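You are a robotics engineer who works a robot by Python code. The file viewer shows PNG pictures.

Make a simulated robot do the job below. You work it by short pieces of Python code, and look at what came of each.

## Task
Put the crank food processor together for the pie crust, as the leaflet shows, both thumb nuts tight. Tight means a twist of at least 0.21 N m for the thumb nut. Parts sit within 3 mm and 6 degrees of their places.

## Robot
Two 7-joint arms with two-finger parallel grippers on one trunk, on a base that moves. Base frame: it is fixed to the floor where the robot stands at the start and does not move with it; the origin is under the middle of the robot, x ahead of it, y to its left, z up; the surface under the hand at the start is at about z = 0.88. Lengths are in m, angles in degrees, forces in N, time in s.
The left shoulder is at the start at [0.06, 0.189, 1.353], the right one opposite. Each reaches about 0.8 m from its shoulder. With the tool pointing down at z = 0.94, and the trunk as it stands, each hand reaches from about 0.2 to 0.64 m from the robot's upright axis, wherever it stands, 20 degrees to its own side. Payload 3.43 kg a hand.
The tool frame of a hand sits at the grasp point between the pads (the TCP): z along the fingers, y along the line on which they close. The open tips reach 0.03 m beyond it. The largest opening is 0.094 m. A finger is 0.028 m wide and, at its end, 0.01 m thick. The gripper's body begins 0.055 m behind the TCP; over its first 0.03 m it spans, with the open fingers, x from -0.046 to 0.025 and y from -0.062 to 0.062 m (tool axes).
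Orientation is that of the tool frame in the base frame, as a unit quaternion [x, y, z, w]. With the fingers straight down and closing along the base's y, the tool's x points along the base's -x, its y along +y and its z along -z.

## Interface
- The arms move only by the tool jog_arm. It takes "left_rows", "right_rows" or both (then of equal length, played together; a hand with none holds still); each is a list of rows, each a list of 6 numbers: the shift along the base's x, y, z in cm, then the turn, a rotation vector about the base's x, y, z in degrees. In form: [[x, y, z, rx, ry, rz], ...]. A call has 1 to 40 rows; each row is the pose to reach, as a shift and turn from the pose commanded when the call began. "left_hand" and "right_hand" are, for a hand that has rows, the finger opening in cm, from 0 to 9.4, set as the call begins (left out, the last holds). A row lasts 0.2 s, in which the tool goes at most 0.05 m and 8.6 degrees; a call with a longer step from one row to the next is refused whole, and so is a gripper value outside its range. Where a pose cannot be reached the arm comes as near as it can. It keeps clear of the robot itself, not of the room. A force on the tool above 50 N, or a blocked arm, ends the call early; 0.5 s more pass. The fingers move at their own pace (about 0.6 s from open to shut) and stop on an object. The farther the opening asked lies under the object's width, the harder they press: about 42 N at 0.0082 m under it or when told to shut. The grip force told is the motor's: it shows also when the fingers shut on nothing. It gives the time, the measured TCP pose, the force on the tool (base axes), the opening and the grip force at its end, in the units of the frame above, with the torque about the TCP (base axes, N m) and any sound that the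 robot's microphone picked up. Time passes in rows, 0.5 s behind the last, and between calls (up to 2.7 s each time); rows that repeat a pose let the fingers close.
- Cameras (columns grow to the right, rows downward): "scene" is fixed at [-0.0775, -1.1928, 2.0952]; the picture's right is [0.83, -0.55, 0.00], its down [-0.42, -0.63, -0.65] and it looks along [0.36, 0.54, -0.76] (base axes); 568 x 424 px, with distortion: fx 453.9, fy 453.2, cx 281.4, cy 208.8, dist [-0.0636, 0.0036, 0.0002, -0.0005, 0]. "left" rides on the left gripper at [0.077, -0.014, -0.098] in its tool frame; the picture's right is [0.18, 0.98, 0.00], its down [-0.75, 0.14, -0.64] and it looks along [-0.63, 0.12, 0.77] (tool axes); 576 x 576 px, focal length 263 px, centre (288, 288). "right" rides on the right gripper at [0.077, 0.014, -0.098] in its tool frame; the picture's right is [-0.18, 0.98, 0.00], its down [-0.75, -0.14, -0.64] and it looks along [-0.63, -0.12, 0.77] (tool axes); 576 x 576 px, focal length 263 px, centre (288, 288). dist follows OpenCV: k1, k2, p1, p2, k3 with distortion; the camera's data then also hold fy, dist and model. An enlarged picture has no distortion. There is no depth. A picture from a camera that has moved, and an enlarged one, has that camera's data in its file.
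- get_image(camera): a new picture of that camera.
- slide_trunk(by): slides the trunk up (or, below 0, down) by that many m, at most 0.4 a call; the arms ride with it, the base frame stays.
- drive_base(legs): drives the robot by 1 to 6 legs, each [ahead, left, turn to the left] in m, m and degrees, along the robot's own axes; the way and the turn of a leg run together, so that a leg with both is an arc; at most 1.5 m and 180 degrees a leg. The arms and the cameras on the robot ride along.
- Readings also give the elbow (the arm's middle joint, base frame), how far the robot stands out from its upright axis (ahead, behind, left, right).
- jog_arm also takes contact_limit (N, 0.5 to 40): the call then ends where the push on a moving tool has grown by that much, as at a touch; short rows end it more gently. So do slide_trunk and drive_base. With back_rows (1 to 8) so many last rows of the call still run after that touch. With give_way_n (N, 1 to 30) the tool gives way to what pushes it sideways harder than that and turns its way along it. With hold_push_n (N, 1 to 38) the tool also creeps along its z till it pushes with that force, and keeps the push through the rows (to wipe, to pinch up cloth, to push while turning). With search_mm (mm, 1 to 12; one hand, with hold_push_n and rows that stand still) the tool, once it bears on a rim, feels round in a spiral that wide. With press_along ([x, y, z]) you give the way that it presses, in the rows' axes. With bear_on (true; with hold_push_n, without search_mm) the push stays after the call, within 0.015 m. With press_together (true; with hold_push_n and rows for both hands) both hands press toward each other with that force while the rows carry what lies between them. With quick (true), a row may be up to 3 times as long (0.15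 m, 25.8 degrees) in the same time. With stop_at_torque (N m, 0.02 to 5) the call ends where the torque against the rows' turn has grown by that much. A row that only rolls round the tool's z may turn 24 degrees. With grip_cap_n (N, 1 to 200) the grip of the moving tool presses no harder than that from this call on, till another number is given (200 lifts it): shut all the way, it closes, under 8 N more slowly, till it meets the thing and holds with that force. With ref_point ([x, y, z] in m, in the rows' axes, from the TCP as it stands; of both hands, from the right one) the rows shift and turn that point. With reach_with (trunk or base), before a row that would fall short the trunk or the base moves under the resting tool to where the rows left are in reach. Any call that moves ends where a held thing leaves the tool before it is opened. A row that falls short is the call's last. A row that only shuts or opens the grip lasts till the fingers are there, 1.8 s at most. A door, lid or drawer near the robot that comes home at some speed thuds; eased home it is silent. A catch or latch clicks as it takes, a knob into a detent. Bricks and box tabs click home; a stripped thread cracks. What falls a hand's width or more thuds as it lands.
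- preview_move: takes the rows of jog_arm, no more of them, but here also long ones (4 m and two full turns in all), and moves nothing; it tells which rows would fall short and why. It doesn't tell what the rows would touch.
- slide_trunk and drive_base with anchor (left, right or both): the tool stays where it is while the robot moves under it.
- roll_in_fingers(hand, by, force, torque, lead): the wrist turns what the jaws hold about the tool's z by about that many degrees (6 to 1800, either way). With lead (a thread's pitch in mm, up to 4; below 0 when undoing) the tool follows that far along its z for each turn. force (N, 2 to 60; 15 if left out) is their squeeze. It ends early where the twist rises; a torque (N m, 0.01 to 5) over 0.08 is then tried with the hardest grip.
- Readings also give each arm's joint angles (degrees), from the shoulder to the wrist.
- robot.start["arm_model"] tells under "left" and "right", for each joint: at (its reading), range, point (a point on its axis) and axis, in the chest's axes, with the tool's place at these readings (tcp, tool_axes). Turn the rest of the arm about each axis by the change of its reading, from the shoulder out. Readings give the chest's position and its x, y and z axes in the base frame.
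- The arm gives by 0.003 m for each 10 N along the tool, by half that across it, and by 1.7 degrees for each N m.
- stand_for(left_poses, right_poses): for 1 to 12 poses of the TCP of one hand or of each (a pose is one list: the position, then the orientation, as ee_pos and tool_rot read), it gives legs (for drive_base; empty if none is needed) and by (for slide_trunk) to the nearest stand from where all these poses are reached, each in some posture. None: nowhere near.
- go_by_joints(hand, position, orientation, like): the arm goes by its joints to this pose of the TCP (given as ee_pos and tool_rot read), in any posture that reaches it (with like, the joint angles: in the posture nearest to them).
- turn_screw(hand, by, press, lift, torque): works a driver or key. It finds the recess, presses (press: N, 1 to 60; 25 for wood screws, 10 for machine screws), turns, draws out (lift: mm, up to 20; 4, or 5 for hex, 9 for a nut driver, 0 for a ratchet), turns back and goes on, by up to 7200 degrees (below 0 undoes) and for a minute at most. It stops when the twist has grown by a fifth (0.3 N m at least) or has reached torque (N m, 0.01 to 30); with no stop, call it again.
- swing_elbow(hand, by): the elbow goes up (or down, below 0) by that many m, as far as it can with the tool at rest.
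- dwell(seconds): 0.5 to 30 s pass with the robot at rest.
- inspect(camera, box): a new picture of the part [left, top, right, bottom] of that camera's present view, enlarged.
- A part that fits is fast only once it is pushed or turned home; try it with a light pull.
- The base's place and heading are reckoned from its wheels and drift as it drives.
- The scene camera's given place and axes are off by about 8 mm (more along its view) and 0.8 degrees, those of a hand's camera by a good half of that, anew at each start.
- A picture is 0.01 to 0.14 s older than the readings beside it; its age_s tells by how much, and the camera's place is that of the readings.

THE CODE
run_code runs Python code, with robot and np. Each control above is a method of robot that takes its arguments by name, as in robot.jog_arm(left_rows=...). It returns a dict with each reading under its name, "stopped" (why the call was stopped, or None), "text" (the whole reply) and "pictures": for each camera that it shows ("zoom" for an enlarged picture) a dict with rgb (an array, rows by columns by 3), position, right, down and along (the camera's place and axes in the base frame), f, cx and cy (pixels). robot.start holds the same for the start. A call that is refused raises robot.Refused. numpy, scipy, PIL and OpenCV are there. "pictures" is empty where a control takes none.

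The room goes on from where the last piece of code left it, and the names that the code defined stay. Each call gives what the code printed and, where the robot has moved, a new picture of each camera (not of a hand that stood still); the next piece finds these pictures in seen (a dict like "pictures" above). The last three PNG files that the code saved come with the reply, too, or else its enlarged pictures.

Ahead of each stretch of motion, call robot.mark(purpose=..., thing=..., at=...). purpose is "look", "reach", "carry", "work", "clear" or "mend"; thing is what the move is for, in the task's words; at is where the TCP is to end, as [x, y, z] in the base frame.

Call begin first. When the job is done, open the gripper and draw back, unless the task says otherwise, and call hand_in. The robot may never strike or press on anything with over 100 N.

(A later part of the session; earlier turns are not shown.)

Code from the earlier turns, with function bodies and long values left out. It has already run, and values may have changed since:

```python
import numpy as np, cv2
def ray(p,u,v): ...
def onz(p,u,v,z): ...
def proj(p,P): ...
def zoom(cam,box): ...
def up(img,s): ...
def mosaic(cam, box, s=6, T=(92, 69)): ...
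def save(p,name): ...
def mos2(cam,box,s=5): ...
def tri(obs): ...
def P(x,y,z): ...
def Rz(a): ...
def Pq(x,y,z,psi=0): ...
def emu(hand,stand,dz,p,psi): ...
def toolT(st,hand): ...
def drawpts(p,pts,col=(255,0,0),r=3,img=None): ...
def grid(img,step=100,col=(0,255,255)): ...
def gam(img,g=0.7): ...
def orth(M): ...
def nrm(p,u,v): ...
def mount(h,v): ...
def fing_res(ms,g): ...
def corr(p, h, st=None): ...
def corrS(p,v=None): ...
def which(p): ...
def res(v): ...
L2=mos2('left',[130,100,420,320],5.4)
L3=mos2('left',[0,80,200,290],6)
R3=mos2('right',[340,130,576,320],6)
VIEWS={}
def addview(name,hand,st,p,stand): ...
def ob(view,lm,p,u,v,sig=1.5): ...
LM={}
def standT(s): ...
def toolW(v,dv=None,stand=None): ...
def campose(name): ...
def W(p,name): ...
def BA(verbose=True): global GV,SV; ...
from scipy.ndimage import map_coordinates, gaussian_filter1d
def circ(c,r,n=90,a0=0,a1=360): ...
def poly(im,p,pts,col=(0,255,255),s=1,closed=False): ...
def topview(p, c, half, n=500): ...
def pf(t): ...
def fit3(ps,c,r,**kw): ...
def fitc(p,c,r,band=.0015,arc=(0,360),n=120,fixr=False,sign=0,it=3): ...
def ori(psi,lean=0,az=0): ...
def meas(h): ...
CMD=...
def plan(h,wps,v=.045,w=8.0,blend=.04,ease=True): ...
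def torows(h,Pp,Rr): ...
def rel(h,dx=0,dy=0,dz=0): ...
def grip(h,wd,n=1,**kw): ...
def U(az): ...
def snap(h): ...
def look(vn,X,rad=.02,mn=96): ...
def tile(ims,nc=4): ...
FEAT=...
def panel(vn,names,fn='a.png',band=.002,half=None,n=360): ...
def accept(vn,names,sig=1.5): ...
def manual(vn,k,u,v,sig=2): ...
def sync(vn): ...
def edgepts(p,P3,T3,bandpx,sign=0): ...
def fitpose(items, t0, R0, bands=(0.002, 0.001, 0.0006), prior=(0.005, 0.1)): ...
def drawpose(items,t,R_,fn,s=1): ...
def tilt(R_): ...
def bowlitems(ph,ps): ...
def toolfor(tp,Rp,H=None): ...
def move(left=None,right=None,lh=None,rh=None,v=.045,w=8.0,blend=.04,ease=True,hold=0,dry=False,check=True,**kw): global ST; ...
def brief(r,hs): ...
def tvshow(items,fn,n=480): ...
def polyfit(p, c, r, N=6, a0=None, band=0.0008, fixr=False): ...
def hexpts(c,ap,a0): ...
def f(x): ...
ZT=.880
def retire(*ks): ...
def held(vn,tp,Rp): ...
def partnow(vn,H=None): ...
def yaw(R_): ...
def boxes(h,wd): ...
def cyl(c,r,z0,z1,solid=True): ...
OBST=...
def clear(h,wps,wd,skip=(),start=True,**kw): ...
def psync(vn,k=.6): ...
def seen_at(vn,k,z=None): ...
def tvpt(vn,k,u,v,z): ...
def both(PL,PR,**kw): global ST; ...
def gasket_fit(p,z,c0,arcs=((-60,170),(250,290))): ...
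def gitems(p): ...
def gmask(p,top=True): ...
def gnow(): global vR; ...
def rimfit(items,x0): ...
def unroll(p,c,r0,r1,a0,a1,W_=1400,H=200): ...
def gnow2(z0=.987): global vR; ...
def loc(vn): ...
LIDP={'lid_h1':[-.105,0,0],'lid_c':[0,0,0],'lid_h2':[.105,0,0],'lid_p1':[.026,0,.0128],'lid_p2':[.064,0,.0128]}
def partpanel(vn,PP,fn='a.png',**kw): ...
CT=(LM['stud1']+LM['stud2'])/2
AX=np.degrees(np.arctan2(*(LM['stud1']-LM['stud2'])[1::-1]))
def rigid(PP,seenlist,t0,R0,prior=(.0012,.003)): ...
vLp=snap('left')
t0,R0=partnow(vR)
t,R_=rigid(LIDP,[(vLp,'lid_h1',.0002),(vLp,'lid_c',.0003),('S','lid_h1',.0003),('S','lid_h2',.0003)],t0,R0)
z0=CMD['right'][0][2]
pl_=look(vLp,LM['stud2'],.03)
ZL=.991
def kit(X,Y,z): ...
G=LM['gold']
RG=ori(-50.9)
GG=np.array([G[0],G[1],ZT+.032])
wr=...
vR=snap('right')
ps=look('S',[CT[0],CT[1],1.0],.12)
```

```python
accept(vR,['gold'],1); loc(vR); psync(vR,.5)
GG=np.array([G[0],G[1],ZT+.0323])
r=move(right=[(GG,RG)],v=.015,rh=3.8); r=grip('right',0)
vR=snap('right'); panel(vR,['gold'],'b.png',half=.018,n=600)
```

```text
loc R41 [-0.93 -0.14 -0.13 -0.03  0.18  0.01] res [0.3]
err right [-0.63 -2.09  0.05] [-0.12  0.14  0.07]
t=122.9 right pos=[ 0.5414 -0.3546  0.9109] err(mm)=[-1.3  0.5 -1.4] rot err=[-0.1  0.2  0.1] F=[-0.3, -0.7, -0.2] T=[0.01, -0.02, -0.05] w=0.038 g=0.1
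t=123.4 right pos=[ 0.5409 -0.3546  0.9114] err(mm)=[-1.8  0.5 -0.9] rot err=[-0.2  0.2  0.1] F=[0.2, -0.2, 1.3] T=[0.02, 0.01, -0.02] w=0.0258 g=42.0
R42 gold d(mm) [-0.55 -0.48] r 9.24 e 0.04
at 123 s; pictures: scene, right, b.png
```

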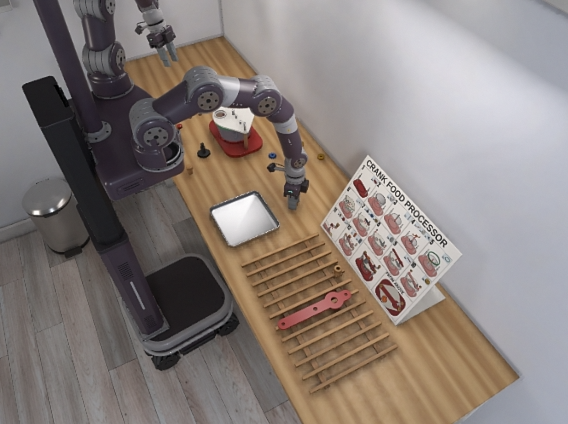

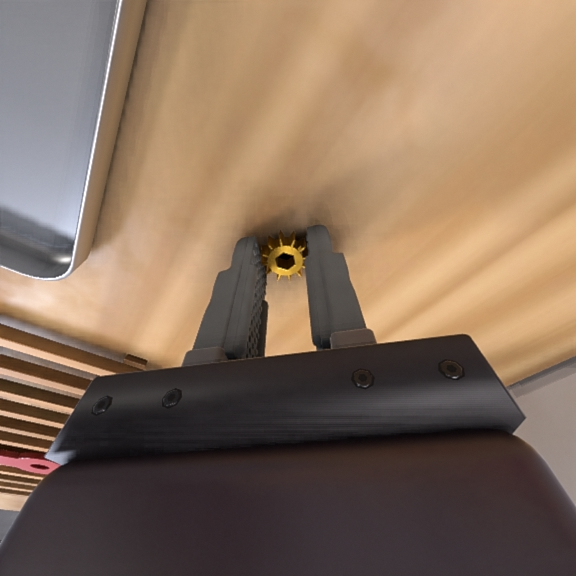

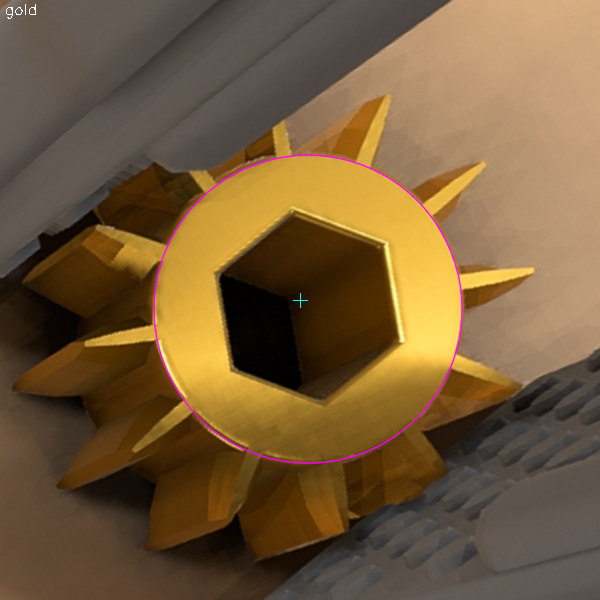

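```python
c=seen_at(vR,'gold'); c2,rr,aH,im=polyfit(look(vR,c,.012),c,.005,a0=39); print(c,c2,rr,aH)
HELD=held(vR,c,Rz(aH)); print(HELD[0]); retire('gold','shaft','otip'); REF=zoom('right',[240,190,336,286]); psync(vR,.3)
LM['pin1']=kit(.026,0,ZL+.0128); LM['pin2']=kit(.064,0,ZL+.0128); LM['collar']=kit(-.022,-.047,ZL+.008); FEAT.update(pin1=.0024,pin2=.0024,collar=.0243,shaft=.0027)
LM['shaft']=kit(0,0,1.0135)
tp,Rp=toolfor([CT[0],CT[1],1.0135+.009+.024],Rz(AX+120))
wr=[(rel('right',0,0,.08),None,.04),(np.array([.545,-.15,1.08]),Rp,.06),(tp+[0,-.04,.012],Rp,.02),(tp,Rp)]
clear('right',wr,.028)
robot.mark(purpose='carry',thing='gold pinion',at=[float(x) for x in tp-[0,0,.046]])
r=move(right=wr,v=.04)
vR=snap('right'); panel(vR,['stud1','stud2','pin1','pin2','collar','shaft','biggear','blue'],'b.png')
NOW=zoom('right',[240,190,336,286]); save(np.hstack([gam(REF['rgb']),gam(NOW['rgb'])]),'a.png')
panel('S',['pin1','pin2','collar','shaft'],'c.png')
```

```text
[ 0.5421 -0.3555  0.8886] [ 0.5423 -0.3555  0.8886] 0.005078837266832621 39.50719978929799
[-0.0003 -0.0001  0.0229]
err right [-0.55 -0.13 -0.85] [-0.2   0.24  0.02]
clearance {'post1': (23, 'f2', 0.8), 'shaft': (27, 'f1', 0.98)}
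t=127.0 right pos=[0.55   0.0791 1.0702] err(mm)=[-1.1  2.1  0.8] rot err=[ 0.1 -0.3  0.4] F=[0.7, 0.6, 0.0] T=[0.0, -0.03, 0.04] w=0.0258 g=42.6
R43 stud1 d(mm) [2.02 1.28] r 2.74 e 0.11
R43 stud2 d(mm) [0.7  0.99] r 3.16 e 0.05
R43 pin1 d(mm) [-0.81  2.  ] r 2.44 e 0.05
R43 pin2 d(mm) [-1.24 -0.3 ] r 2.41 e 0.06
R43 collar d(mm) [-0.58  1.78] r 24.3 e 0.19
R43 shaft d(mm) [0.4  1.42] r 2.57 e 0.06
R43 biggear d(mm) [0.97 0.33] r 4.92 e 0.09
R43 blue d(mm) [0.67 1.31] r 4.21 e 0.03
S pin1 d(mm) [0.9 1.4] r 2.83 e 0.19
S pin2 d(mm) [-0.38  1.2 ] r 2.65 e 0.2
S collar d(mm) [ 0.65 -1.87] r 23.71 e 0.02
S shaft d(mm) [-1.45 -2.33] r 2.33 e 0.2
at 127 s; pictures: scene, right, b.png, a.png, c.png
```

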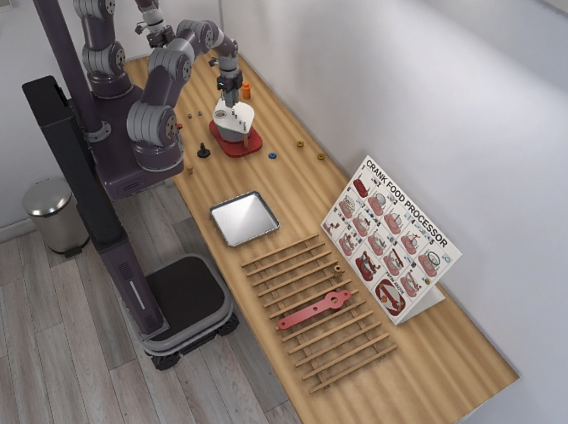

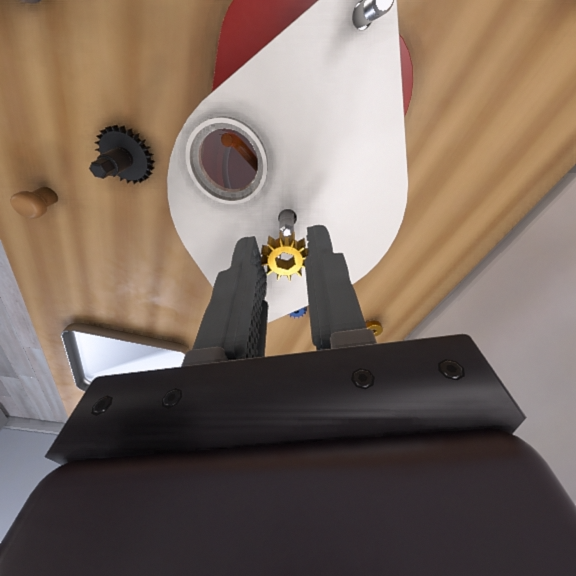

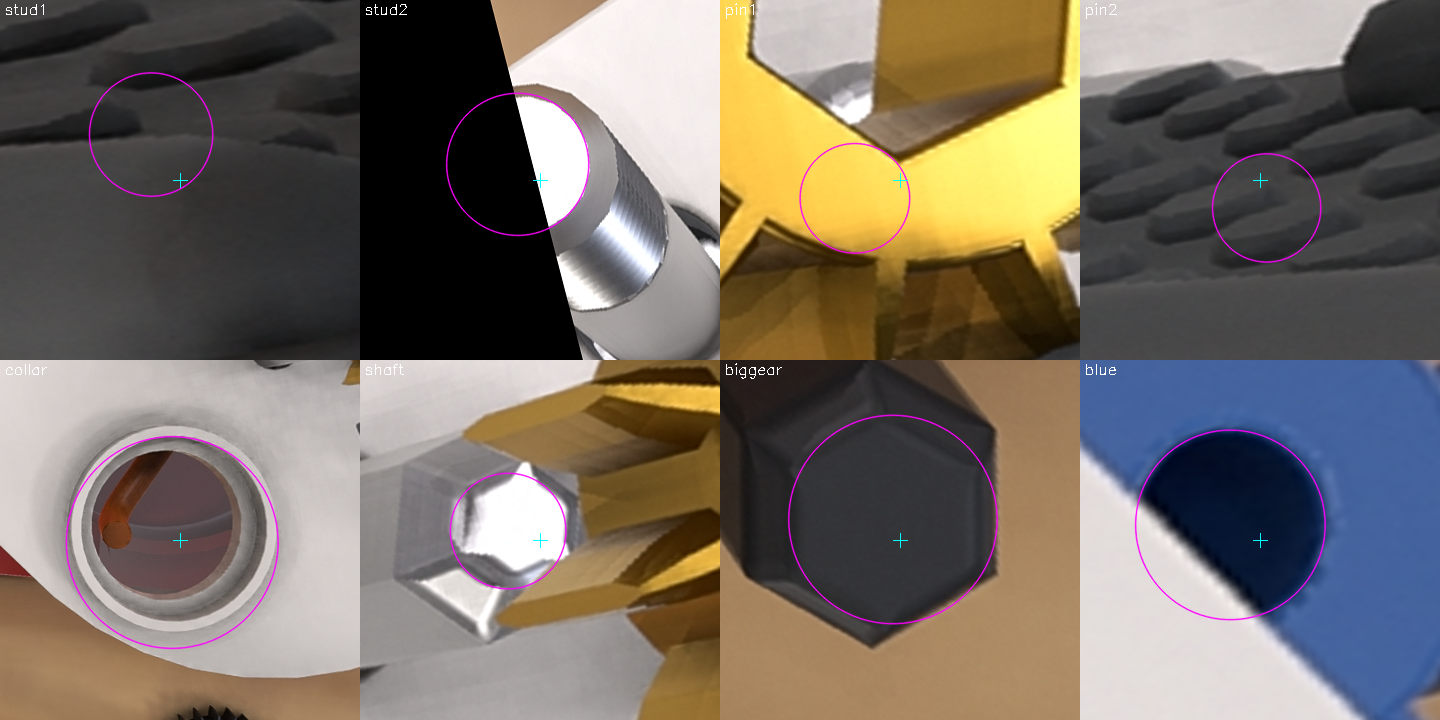

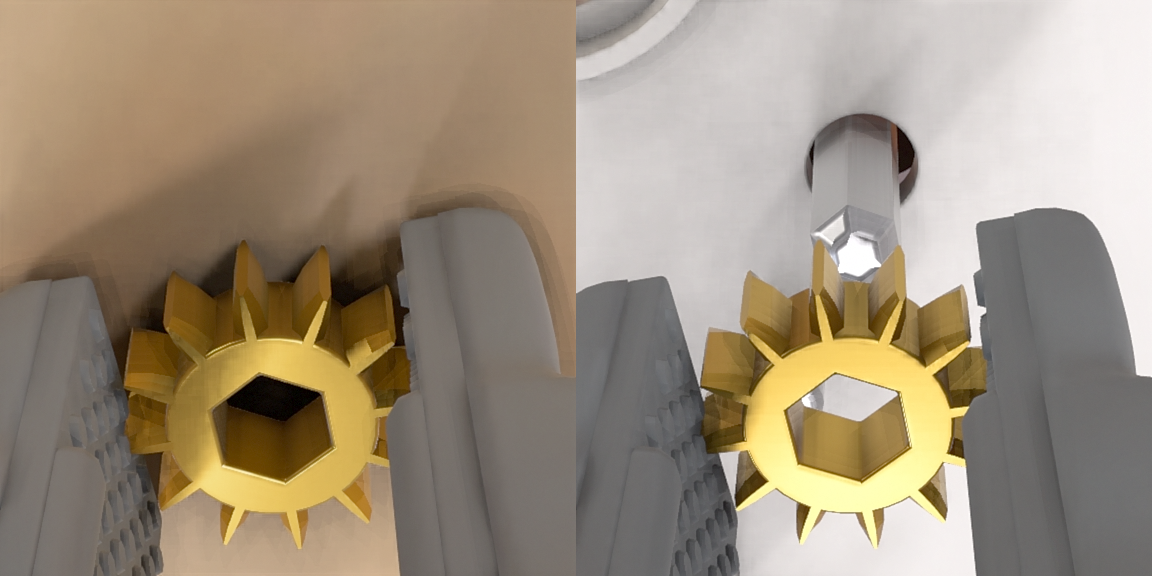

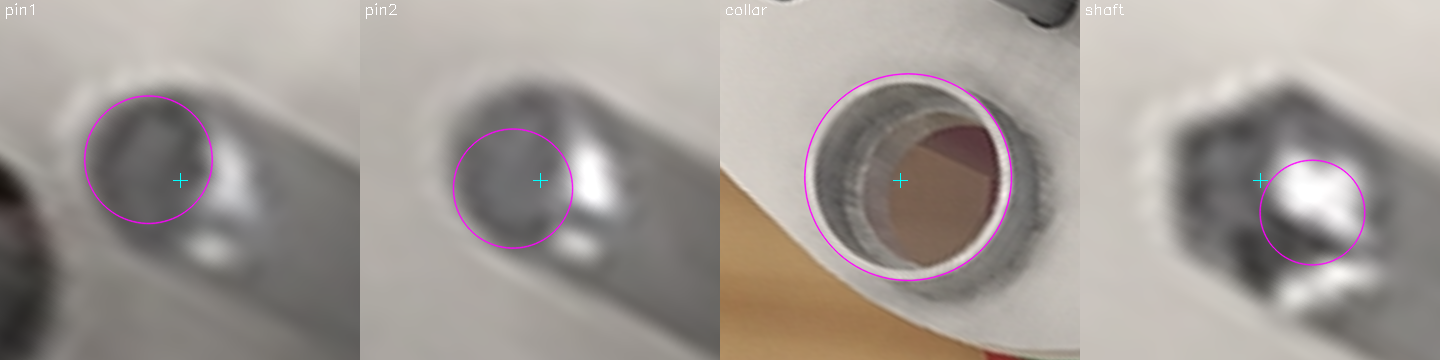

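```python
accept(vR,['blue'],2); accept(vR,['stud2'],4); manual(vR,'biggear',886,520); loc(vR)
s1=tvpt(vR,'shaft',518,521,1.0135); c,rr,aS,im=polyfit(look(vR,s1,.01),s1-[0,0,.0022],.0045,a0=24); print(s1,c,rr,aS)
tp_,Rp_=partnow(vR); print('part',tp_,tilt(Rp_),yaw(Rp_))
d=((s1+c)/2-tp_)*.75; print(d*1000); z0=CMD['right'][0][2]
wr=[(rel('right',d[0],d[1],-.012),None,.003),(rel('right',d[0],d[1],ZL+.009-.002-tp_[2]),None)]
clear('right',wr,.028,skip=('shaft',))
r=move(right=wr,v=.005,contact_limit=5)
print('top now',tp_[2]-(z0-CMD['right'][0][2]))
NOW=zoom('right',[230,180,346,296]); ps=look('S',kit(0,0,1.0),.05); save(tile([gam(NOW['rgb']),up(ps['rgb'][80:340,150:420],2.2)],2),'a.png')
```

```text
loc R43 [-0.75 -0.87  0.05 -0.22  0.26 -0.7 ] res [0.6 0.6 0.8]
[0.551  0.0767 1.0135] [0.5513 0.0773 1.0113] 0.0038376736332908206 27.138378524096332
part [0.55   0.0772 1.0471] [-0.22 -0.09] 25.16832543863373
[  0.9031  -0.1547 -26.0068]
clearance {'pin1': (5, 'f2', 0.71), 'collar': (5, 'f2', 0.86)}
t=130.0 right pos=[0.5516 0.0793 1.0242] err(mm)=[-0.4  2.5 -0. ] rot err=[ 0.1 -0.3  0.2] F=[-0.1, 0.7, 0.7] T=[0.03, -0.01, 0.01] w=0.0258 g=41.7
  stopped in row 12 (right hand): the force on the tool changed by as much as was asked; the commanded pose now lies on the row's line, as far along as the tool got
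top now 1.0018760581754378
at 130 s; pictures: scene, right, a.png
```

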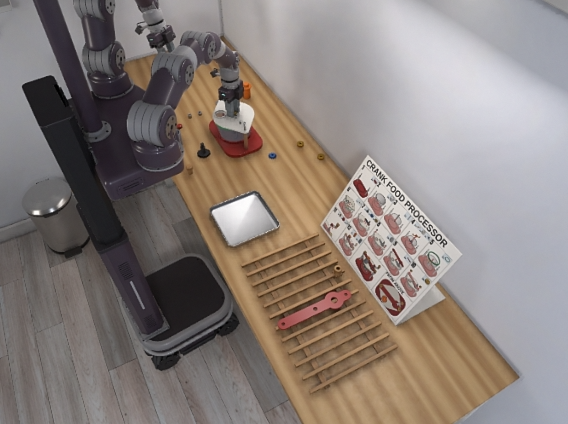

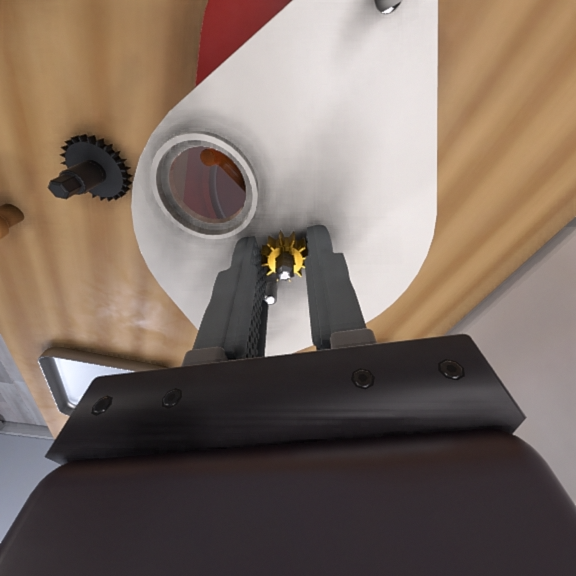

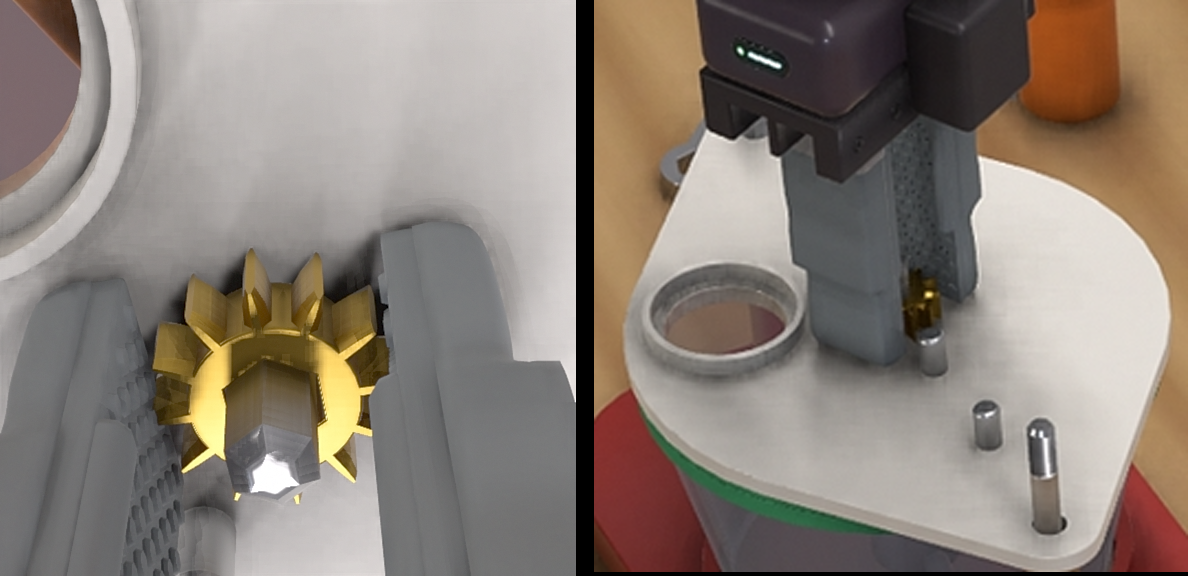

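```python
from scipy.spatial import ConvexHull
pts=np.vstack([circ([0,0,0],.082,90),circ([.105,0,0],.0155,30),circ([-.105,0,0],.0155,30)])[:,:2]; hv=pts[ConvexHull(pts).vertices]
edge=np.vstack([np.linspace(hv[i],hv[(i+1)%len(hv)],max(2,int(np.linalg.norm(hv[i]-hv[(i+1)%len(hv)])/.003))) for i in range(len(hv))])
OBST['lid']=np.array([kit(x,y,z) for x,y in edge for z in(.985,ZL)])
def phase(p,c,rs,N,fn,arc=(0,360)):
    a=np.radians(np.arange(*arc,.5)); out=[]
    for r_ in rs:
        uv=proj(p,np.c_[c[0]+r_*np.cos(a),c[1]+r_*np.sin(a),np.full(len(a),c[2])])-.5
        v=fn(np.stack([map_coordinates(p['rgb'][...,i].astype(float),[uv[:,1],uv[:,0]],order=1) for i in range(3)],-1)); v=v-v.mean()
        out.append(np.degrees(np.angle((v*np.exp(1j*N*a)).sum()))/N%(360/N))
    return np.round(out,1)
Bl=LM['blue']; R3w=W(R3,'R1'); L3w=W(L3,'L1'); L2w=W(L2,'L1')
bf=lambda v:np.clip(v[:,2]-v[:,0]-40,0,None)
print([phase(p,Bl,[.0125,.0135,.0145],14,bf) for p in(R3w,L3w,L2w)])
tvshow([(R3w,Bl,.02,'blue'),(L2w,Bl,.02,'blue')],'a.png')
for ps_ in(-120,-95,-70,-20,5):
    R_=ori(ps_); GB_=np.array([Bl[0],Bl[1],ZT+.0323]); print(ps_,end=' ')
    clear('right',[(rel('right',0,0,.05),None,.015),(GB_+[0,.03,.16],R_,.03),(GB_,R_)],.04,skip=('shaft','pin1','collar','pin2'))
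```

```text
[array([17.1, 17.3, 17.5]), array([16.8, 16.9, 16.8]), array([16.8, 16.9, 16.7])]
-120 clearance {'post1': (18, 'f2', 0.36), 'lid': (18, 'body', 0.91)}
-95 clearance {'post1': (19, 'f2', 0.35), 'lid': (12, 'cam', 0.98), 'bowl': (22, 'cam', 0.98)}
-70 clearance {'post1': (20, 'f2', 0.39), 'lid': (2, 'cam', 0.98), 'bowl': (13, 'cam', 0.98)}
-20 clearance {'post1': (2, 'cam', 0.89), 'lid': (2, 'cam', 0.98)}
5 clearance {'post1': (19, 'f2', 0.34), 'lid': (21, 'body', 0.92)}
at 130 s; pictures: a.png
```

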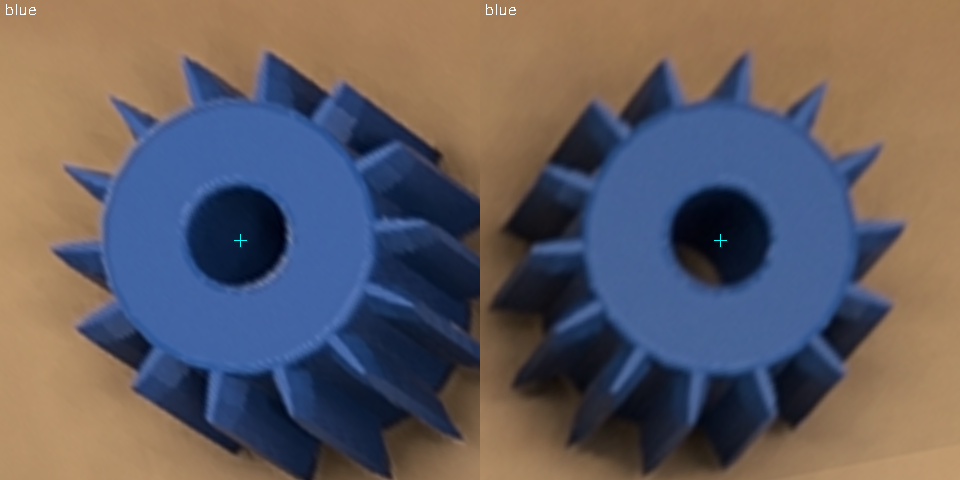

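```python
robot.mark(purpose='clear',thing='gold pinion',at=[float(x) for x in rel('right',0,0,.05)])
r=grip('right',3.3)
OBST['gold']=cyl(CT,.0138,ZL,ZL+.009)
RB_=ori(-98.8); GB_=np.array([Bl[0],Bl[1],ZT+.0323])
wr=[(rel('right',0,0,.052),None,.015),(np.array([.60,-.02,1.076]),ori(-85),.03),(GB_+[0,0,.12],RB_,.04),(GB_+[0,0,.035],RB_)]
clear('right',wr,.042,skip=('gold','collar','pin1'))
robot.mark(purpose='reach',thing='blue gear',at=[float(x) for x in GB_])
r=move(right=wr,v=.04)
vR=snap('right'); panel(vR,['blue','nut2','nut1'],'b.png',half=.018)
ps=look('S',kit(.03,0,1.0),.05); save(up(ps['rgb'],2),'a.png')
```

```text
t=130.9 right pos=[0.5506 0.0785 1.0244] err(mm)=[-1.4  1.7  0.2] rot err=[-0.1 -0.2 -0.1] F=[0.1, 0.4, 0.5] T=[-0.01, -0.04, -0.01] w=0.0329 g=0.1
clearance {'shaft': (15, 'f2', 0.0), 'post1': (25, 'f2', 0.39), 'lid': (31, 'body', 0.98)}
t=133.3 right pos=[ 0.6105 -0.1045  0.9474] err(mm)=[-1.3  1.9  0.1] rot err=[-0.1 -0.1 -0.1] F=[0.3, 1.1, 0.6] T=[0.02, -0.04, -0.01] w=0.0329 g=0.1
R44 blue d(mm) [0.45 0.84] r 4.24 e 0.0
R44 nut2 d(mm) [-0.1   0.89] r 4.31 e 0.04
R44 nut1 d(mm) [0.13 0.46] r 4.35 e 0.0
at 133 s; pictures: scene, right, b.png, a.png
```

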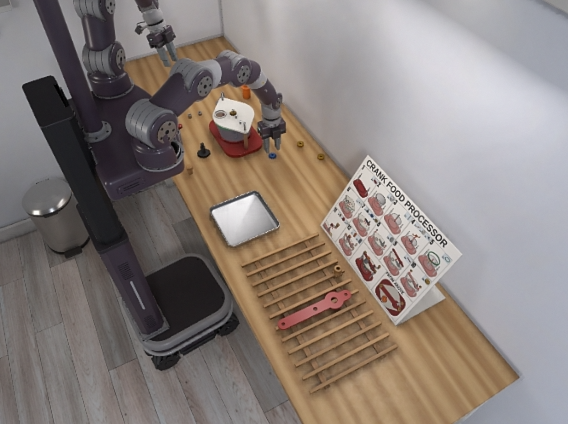

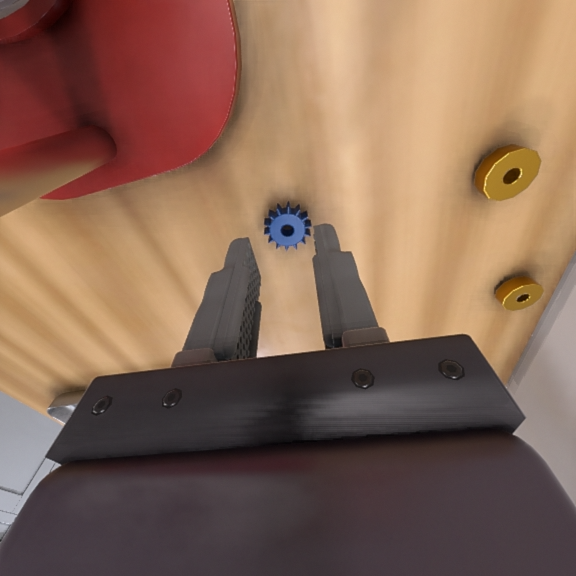

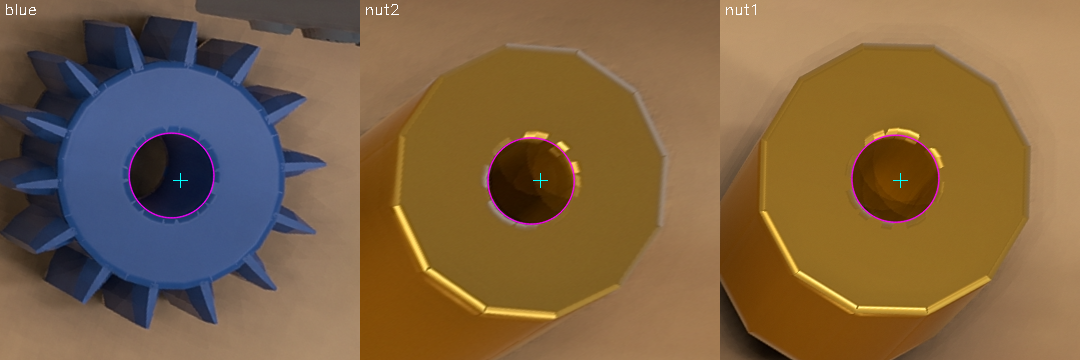

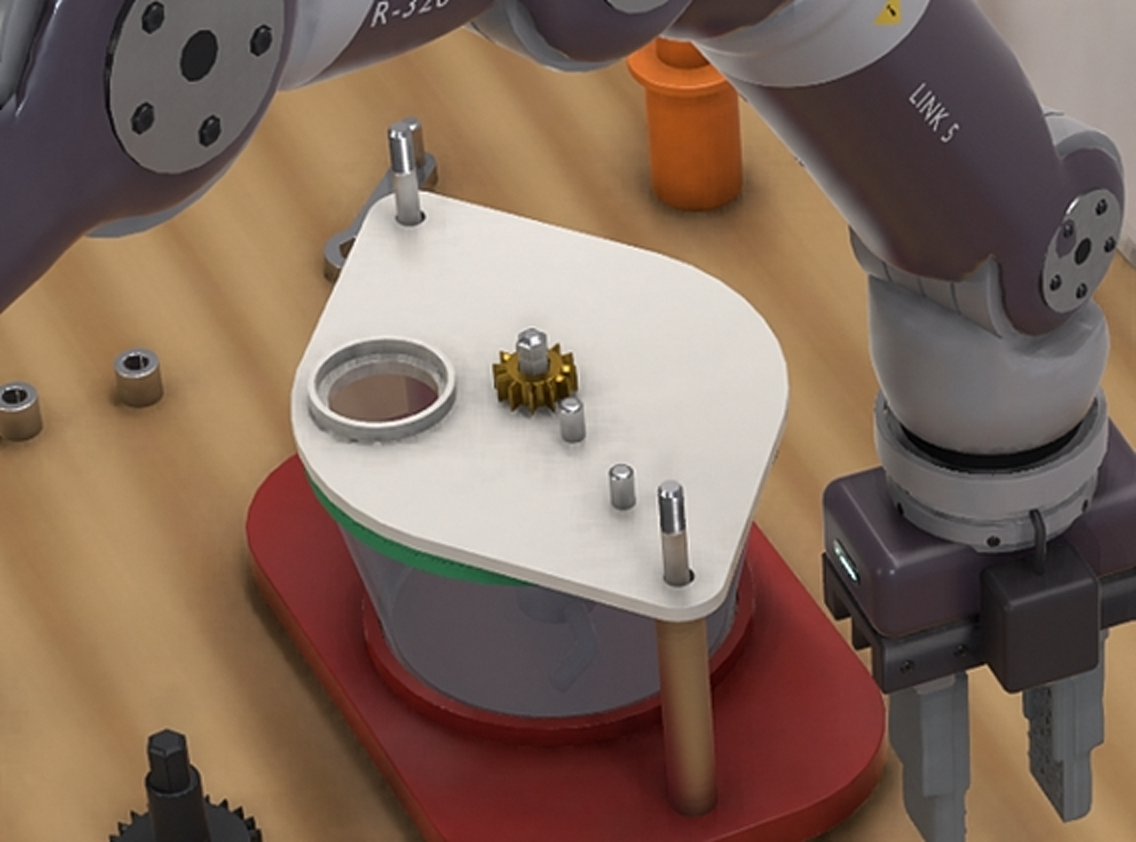

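```python
accept(vR,['blue','nut1','nut2'],1); loc(vR); psync(vR,.4)
for k in('nut1','nut2'):
    c,rr,a,im=polyfit(look(vR,LM[k],.018),seen_at(vR,k),.0132,N=12); print(k,c,rr,a); 
PS=ps
r=move(right=[(GB_,RB_)],v=.01,rh=4.3); r=grip('right',0)
vR=snap('right'); panel(vR,['blue','nut2','nut1'],'b.png',half=.018)
accept(vR,['nut1','nut2'],1); loc(vR); psync(vR,.3)
c=seen_at(vR,'blue'); pz=look(vR,c,.02); print(c,phase(pz,c,[.0125,.0135,.0145],14,bf,arc=(-150,-47)))
```

```text
loc R44 [-0.32 -0.47  0.43 -0.26  0.4   0.89] res [0.9 0.7 0.2]
err right [-1.01  1.29  0.24] [-0.16 -0.05 -0.01]
nut1 [ 0.7385 -0.1142  0.8928] 0.013447791387918169 28.599394559463327
nut2 [ 0.763  -0.2172  0.8929] 0.013329572575097724 25.334499317368504
t=134.6 right pos=[ 0.6104 -0.1037  0.9116] err(mm)=[-1.4  2.7 -0.7] rot err=[-0.2 -0.1 -0.1] F=[0.3, 0.6, -0.2] T=[-0.01, 0.01, 0.02] w=0.0428 g=0.0
t=135.7 right pos=[ 0.6103 -0.1036  0.9118] err(mm)=[-1.5  2.8 -0.5] rot err=[-0.1  0.1  0. ] F=[-0.3, -0.6, 0.8] T=[-0.01, -0.03, 0.01] w=0.0297 g=42.1
R45 blue d(mm) [-0.55  0.84] r 4.25 e 0.0
R45 nut2 d(mm) [0.36 1.16] r 4.31 e 0.03
R45 nut1 d(mm) [0.62 0.56] r 4.34 e 0.0
loc R45 [-0.85 -0.36  0.28 -0.67 -0.23 -0.11] res [0.4 0.5]
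err right [-1.16  1.78  0.22] [-0.18  0.04 -0.  ]
[ 0.6103 -0.1061  0.8889] [17.2 17.1 17. ]
at 136 s; pictures: scene, right, b.png
```

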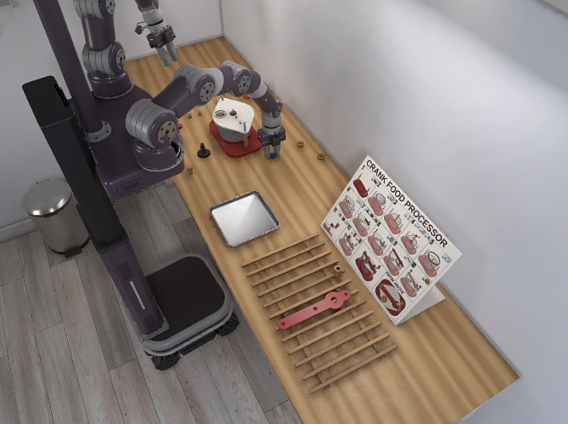

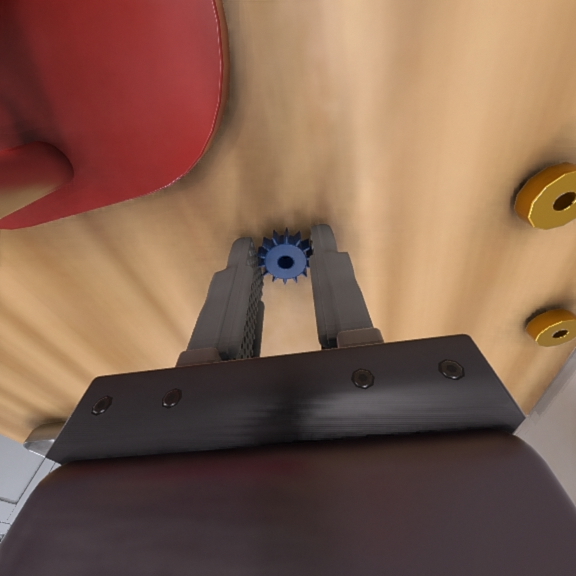

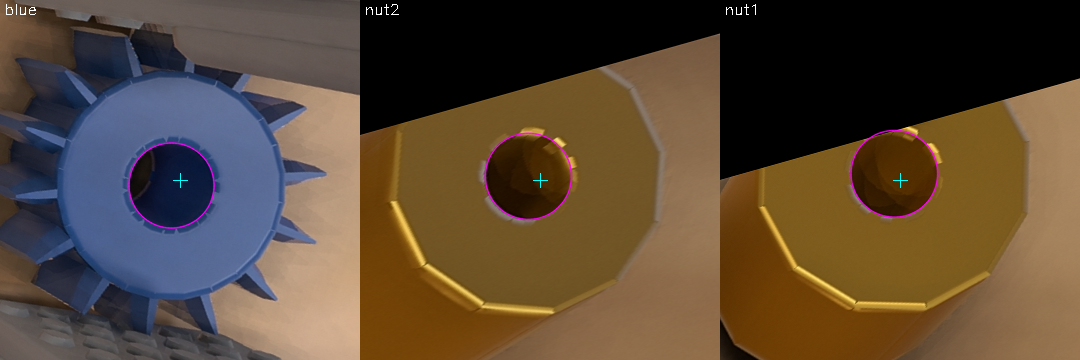

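```python
sp=robot.get_image(camera='scene')['pictures']['scene']; save(up(sp['rgb'],2),'s.png')
vt=robot.get_image(camera='right')['pictures']['right']; vl=robot.get_image(camera='left')['pictures']['left']
save(np.hstack([vl['rgb'],vt['rgb']]),'h.png')
import os; print([f for f in os.listdir('.') if f.endswith('png')], os.getcwd())
print(vR,c)
```

```text
['l1.png', 's3.png', 'r1.png', 'leaf.png', 'a.png', 'c.png', 's.png', 'h.png', 's2.png', 's1.png', 'r2.png', 'b.png'] /workdir/runs/start0
R45 [ 0.6103 -0.1061  0.8889]
at 136 s; pictures: s.png, h.png
```

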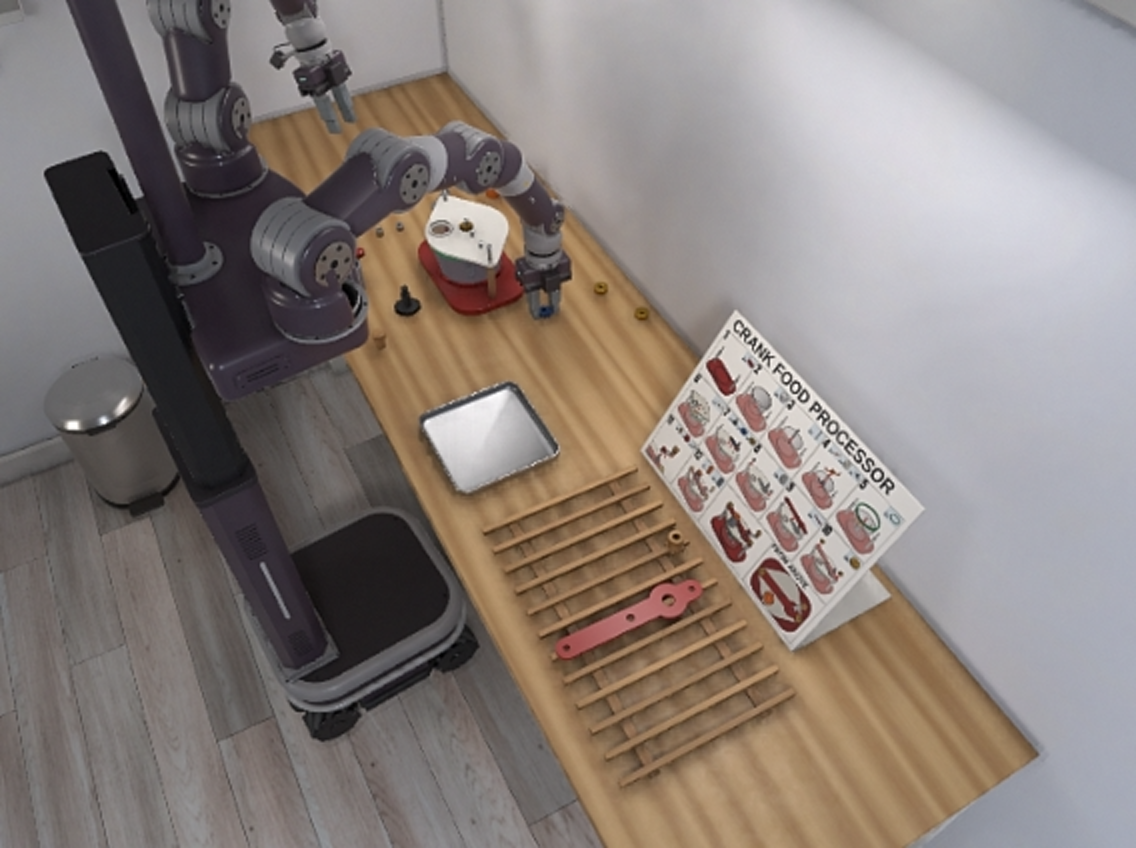

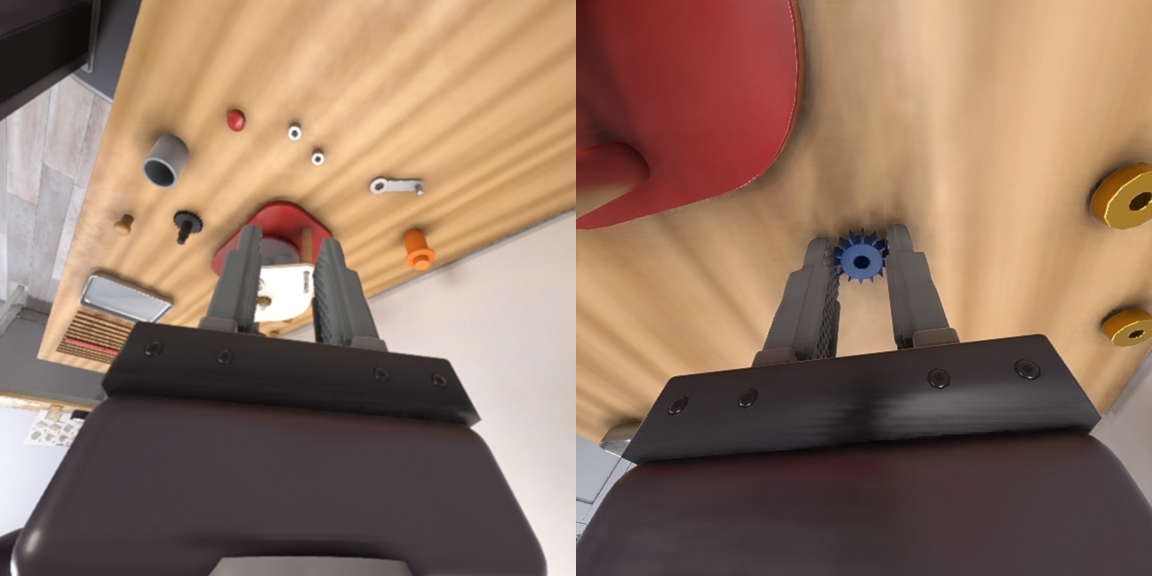

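View /workdir/runs/start0/leaf.png

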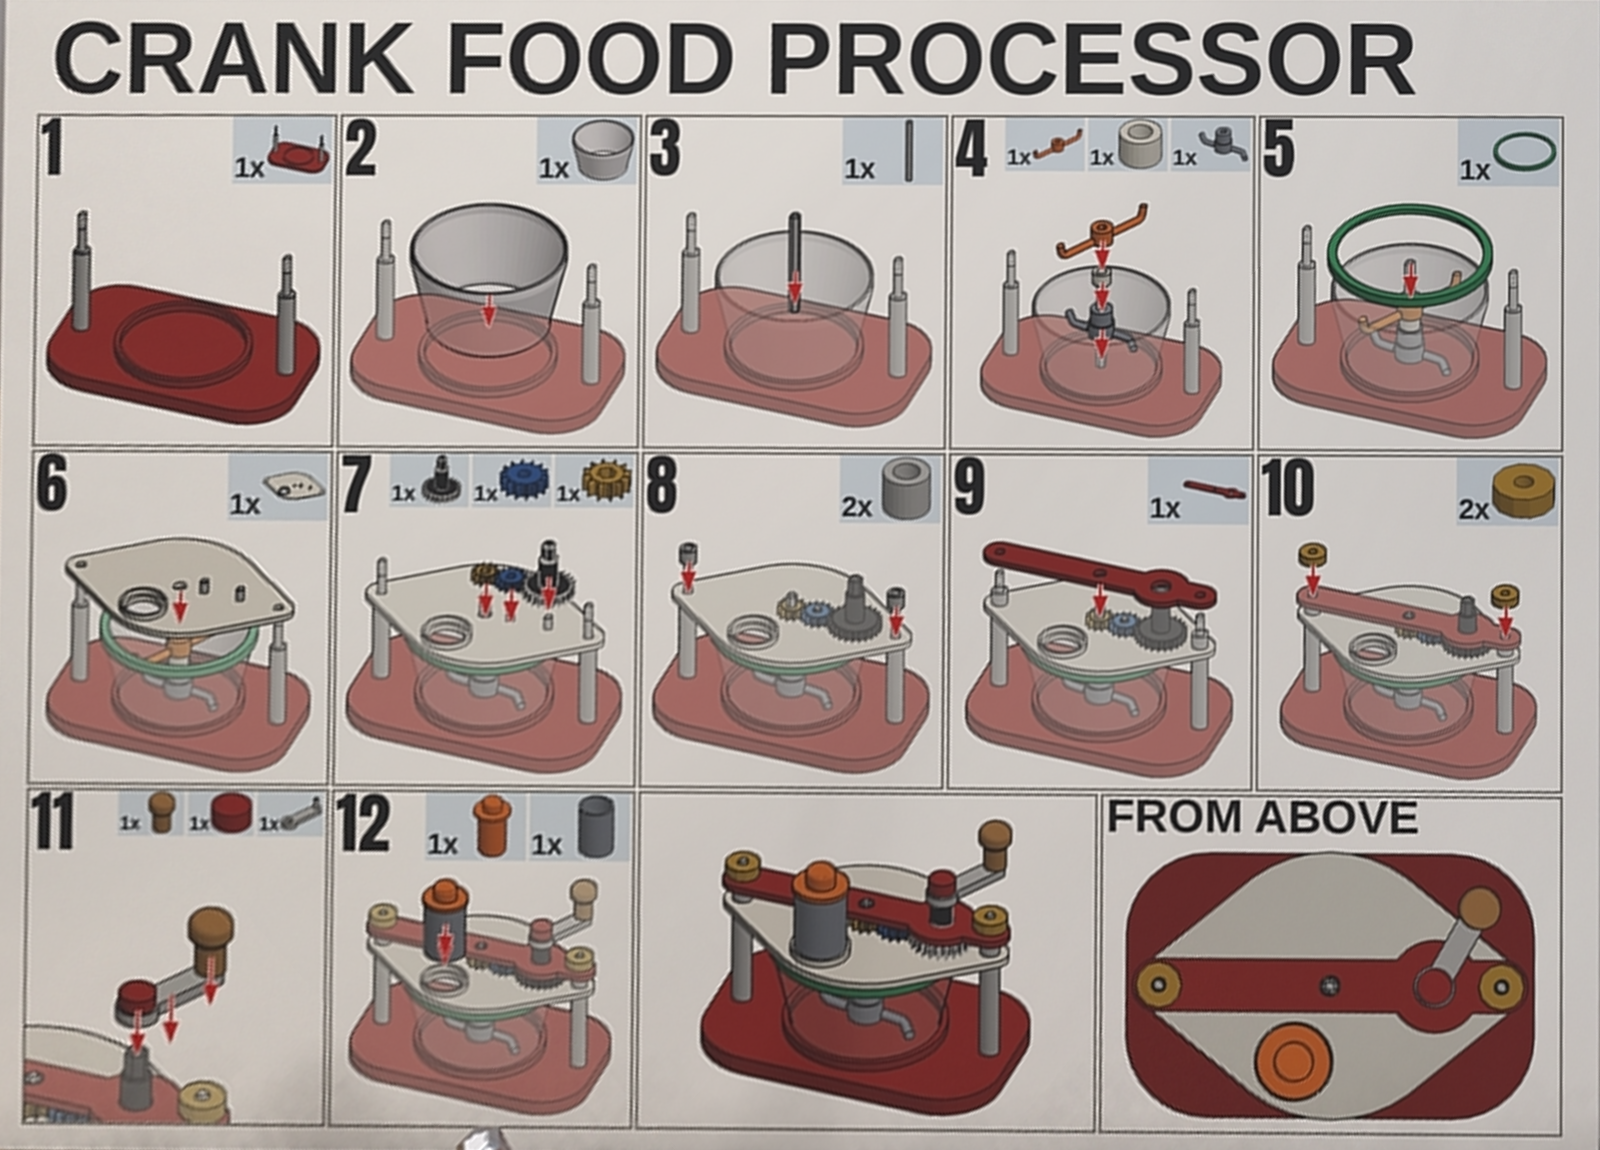

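```python
HELD=held(vR,c,Rz(-8.6)); print(HELD[0],HELD[1].as_rotvec(degrees=True)); retire('blue')
P1=kit(.026,0,ZL+.009)+np.array([.0006,.0006,0])
tp,Rt=toolfor(P1+[0,0,.026],Rz(AX+90)); print(tp,yaw(Rt),tilt(Rt))
wps=[(rel('right',dz=.155),None,.03),(tp+[0,0,.022],Rt,.02),(tp,Rt)]
clear('right',wps,.03)
move(right=wps,dry=True)
```

```text
[-0.0014 -0.0001  0.0236] [-127.4109 -126.9655    0.2162]
[0.5494 0.0529 1.0496] 84.72549987077431 [-0.02 -0.19]
clearance {'post1': (12, 'f2', 0.71), 'bowl': (31, 'cam', 0.0), 'lid': (19, 'cam', 0.0), 'shaft': (14, 'f2', 0.98), 'pin1': (19, 'f2', 0.98), 'collar': (25, 'f2', 0.98), 'gold': (20, 'f2', 0.98), 'pin2': (30, 'f2', 0.98)}
9 rows every row is in reach
at 136 s; pictures: scene
```

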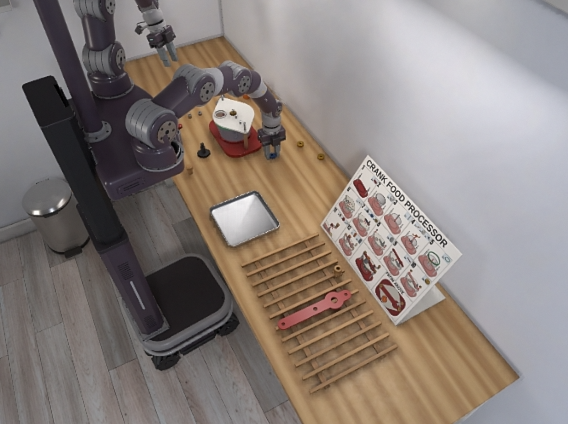

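```python
robot.mark(purpose='carry',thing='blue idler gear',at=[float(x) for x in tp-[0,0,.026]])
wps=[(rel('right',dz=.162),None,.03),(tp+[0,0,.024],Rt,.02),(tp,Rt)]
move(right=wps,v=.04)
vR=snap('right'); save(VIEWS[vR]['pic'],'h.png')
t,R_=partnow(vR); LM['blue']=t.copy()
LM['pin1']=kit(.026,0,ZL+.013); LM['pin2']=kit(.064,0,ZL+.013)
panel(vR,['blue','pin1','pin2','shaft','stud1','stud2','collar','biggear'])
```

```text
t=138.2 right pos=[0.5493 0.0547 1.0487] err(mm)=[-0.2  1.8 -0.9] rot err=[ 0.  -0.2 -0. ] F=[0.5, 0.2, -0.3] T=[0.0, 0.04, 0.01] w=0.0297 g=42.2
R46 blue d(mm) [0.   0.04] r 4.28 e 0.01
R46 pin1 d(mm) [-0.32  2.18] r 2.5 e 0.08
R46 pin2 d(mm) [ 1.11 -0.41] r 2.35 e 0.06
R46 shaft d(mm) [0.2 0.8] r 2.73 e 0.07
R46 stud1 d(mm) [2.01 2.27] r 3.01 e 0.09
R46 stud2 d(mm) [1.62 2.4 ] r 2.93 e 0.14
R46 collar d(mm) [-1.18 -1.54] r 23.98 e 0.18
R46 biggear d(mm) [ 0.91 -0.75] r 4.83 e 0.07
at 138 s; pictures: scene, right, h.png, a.png
```

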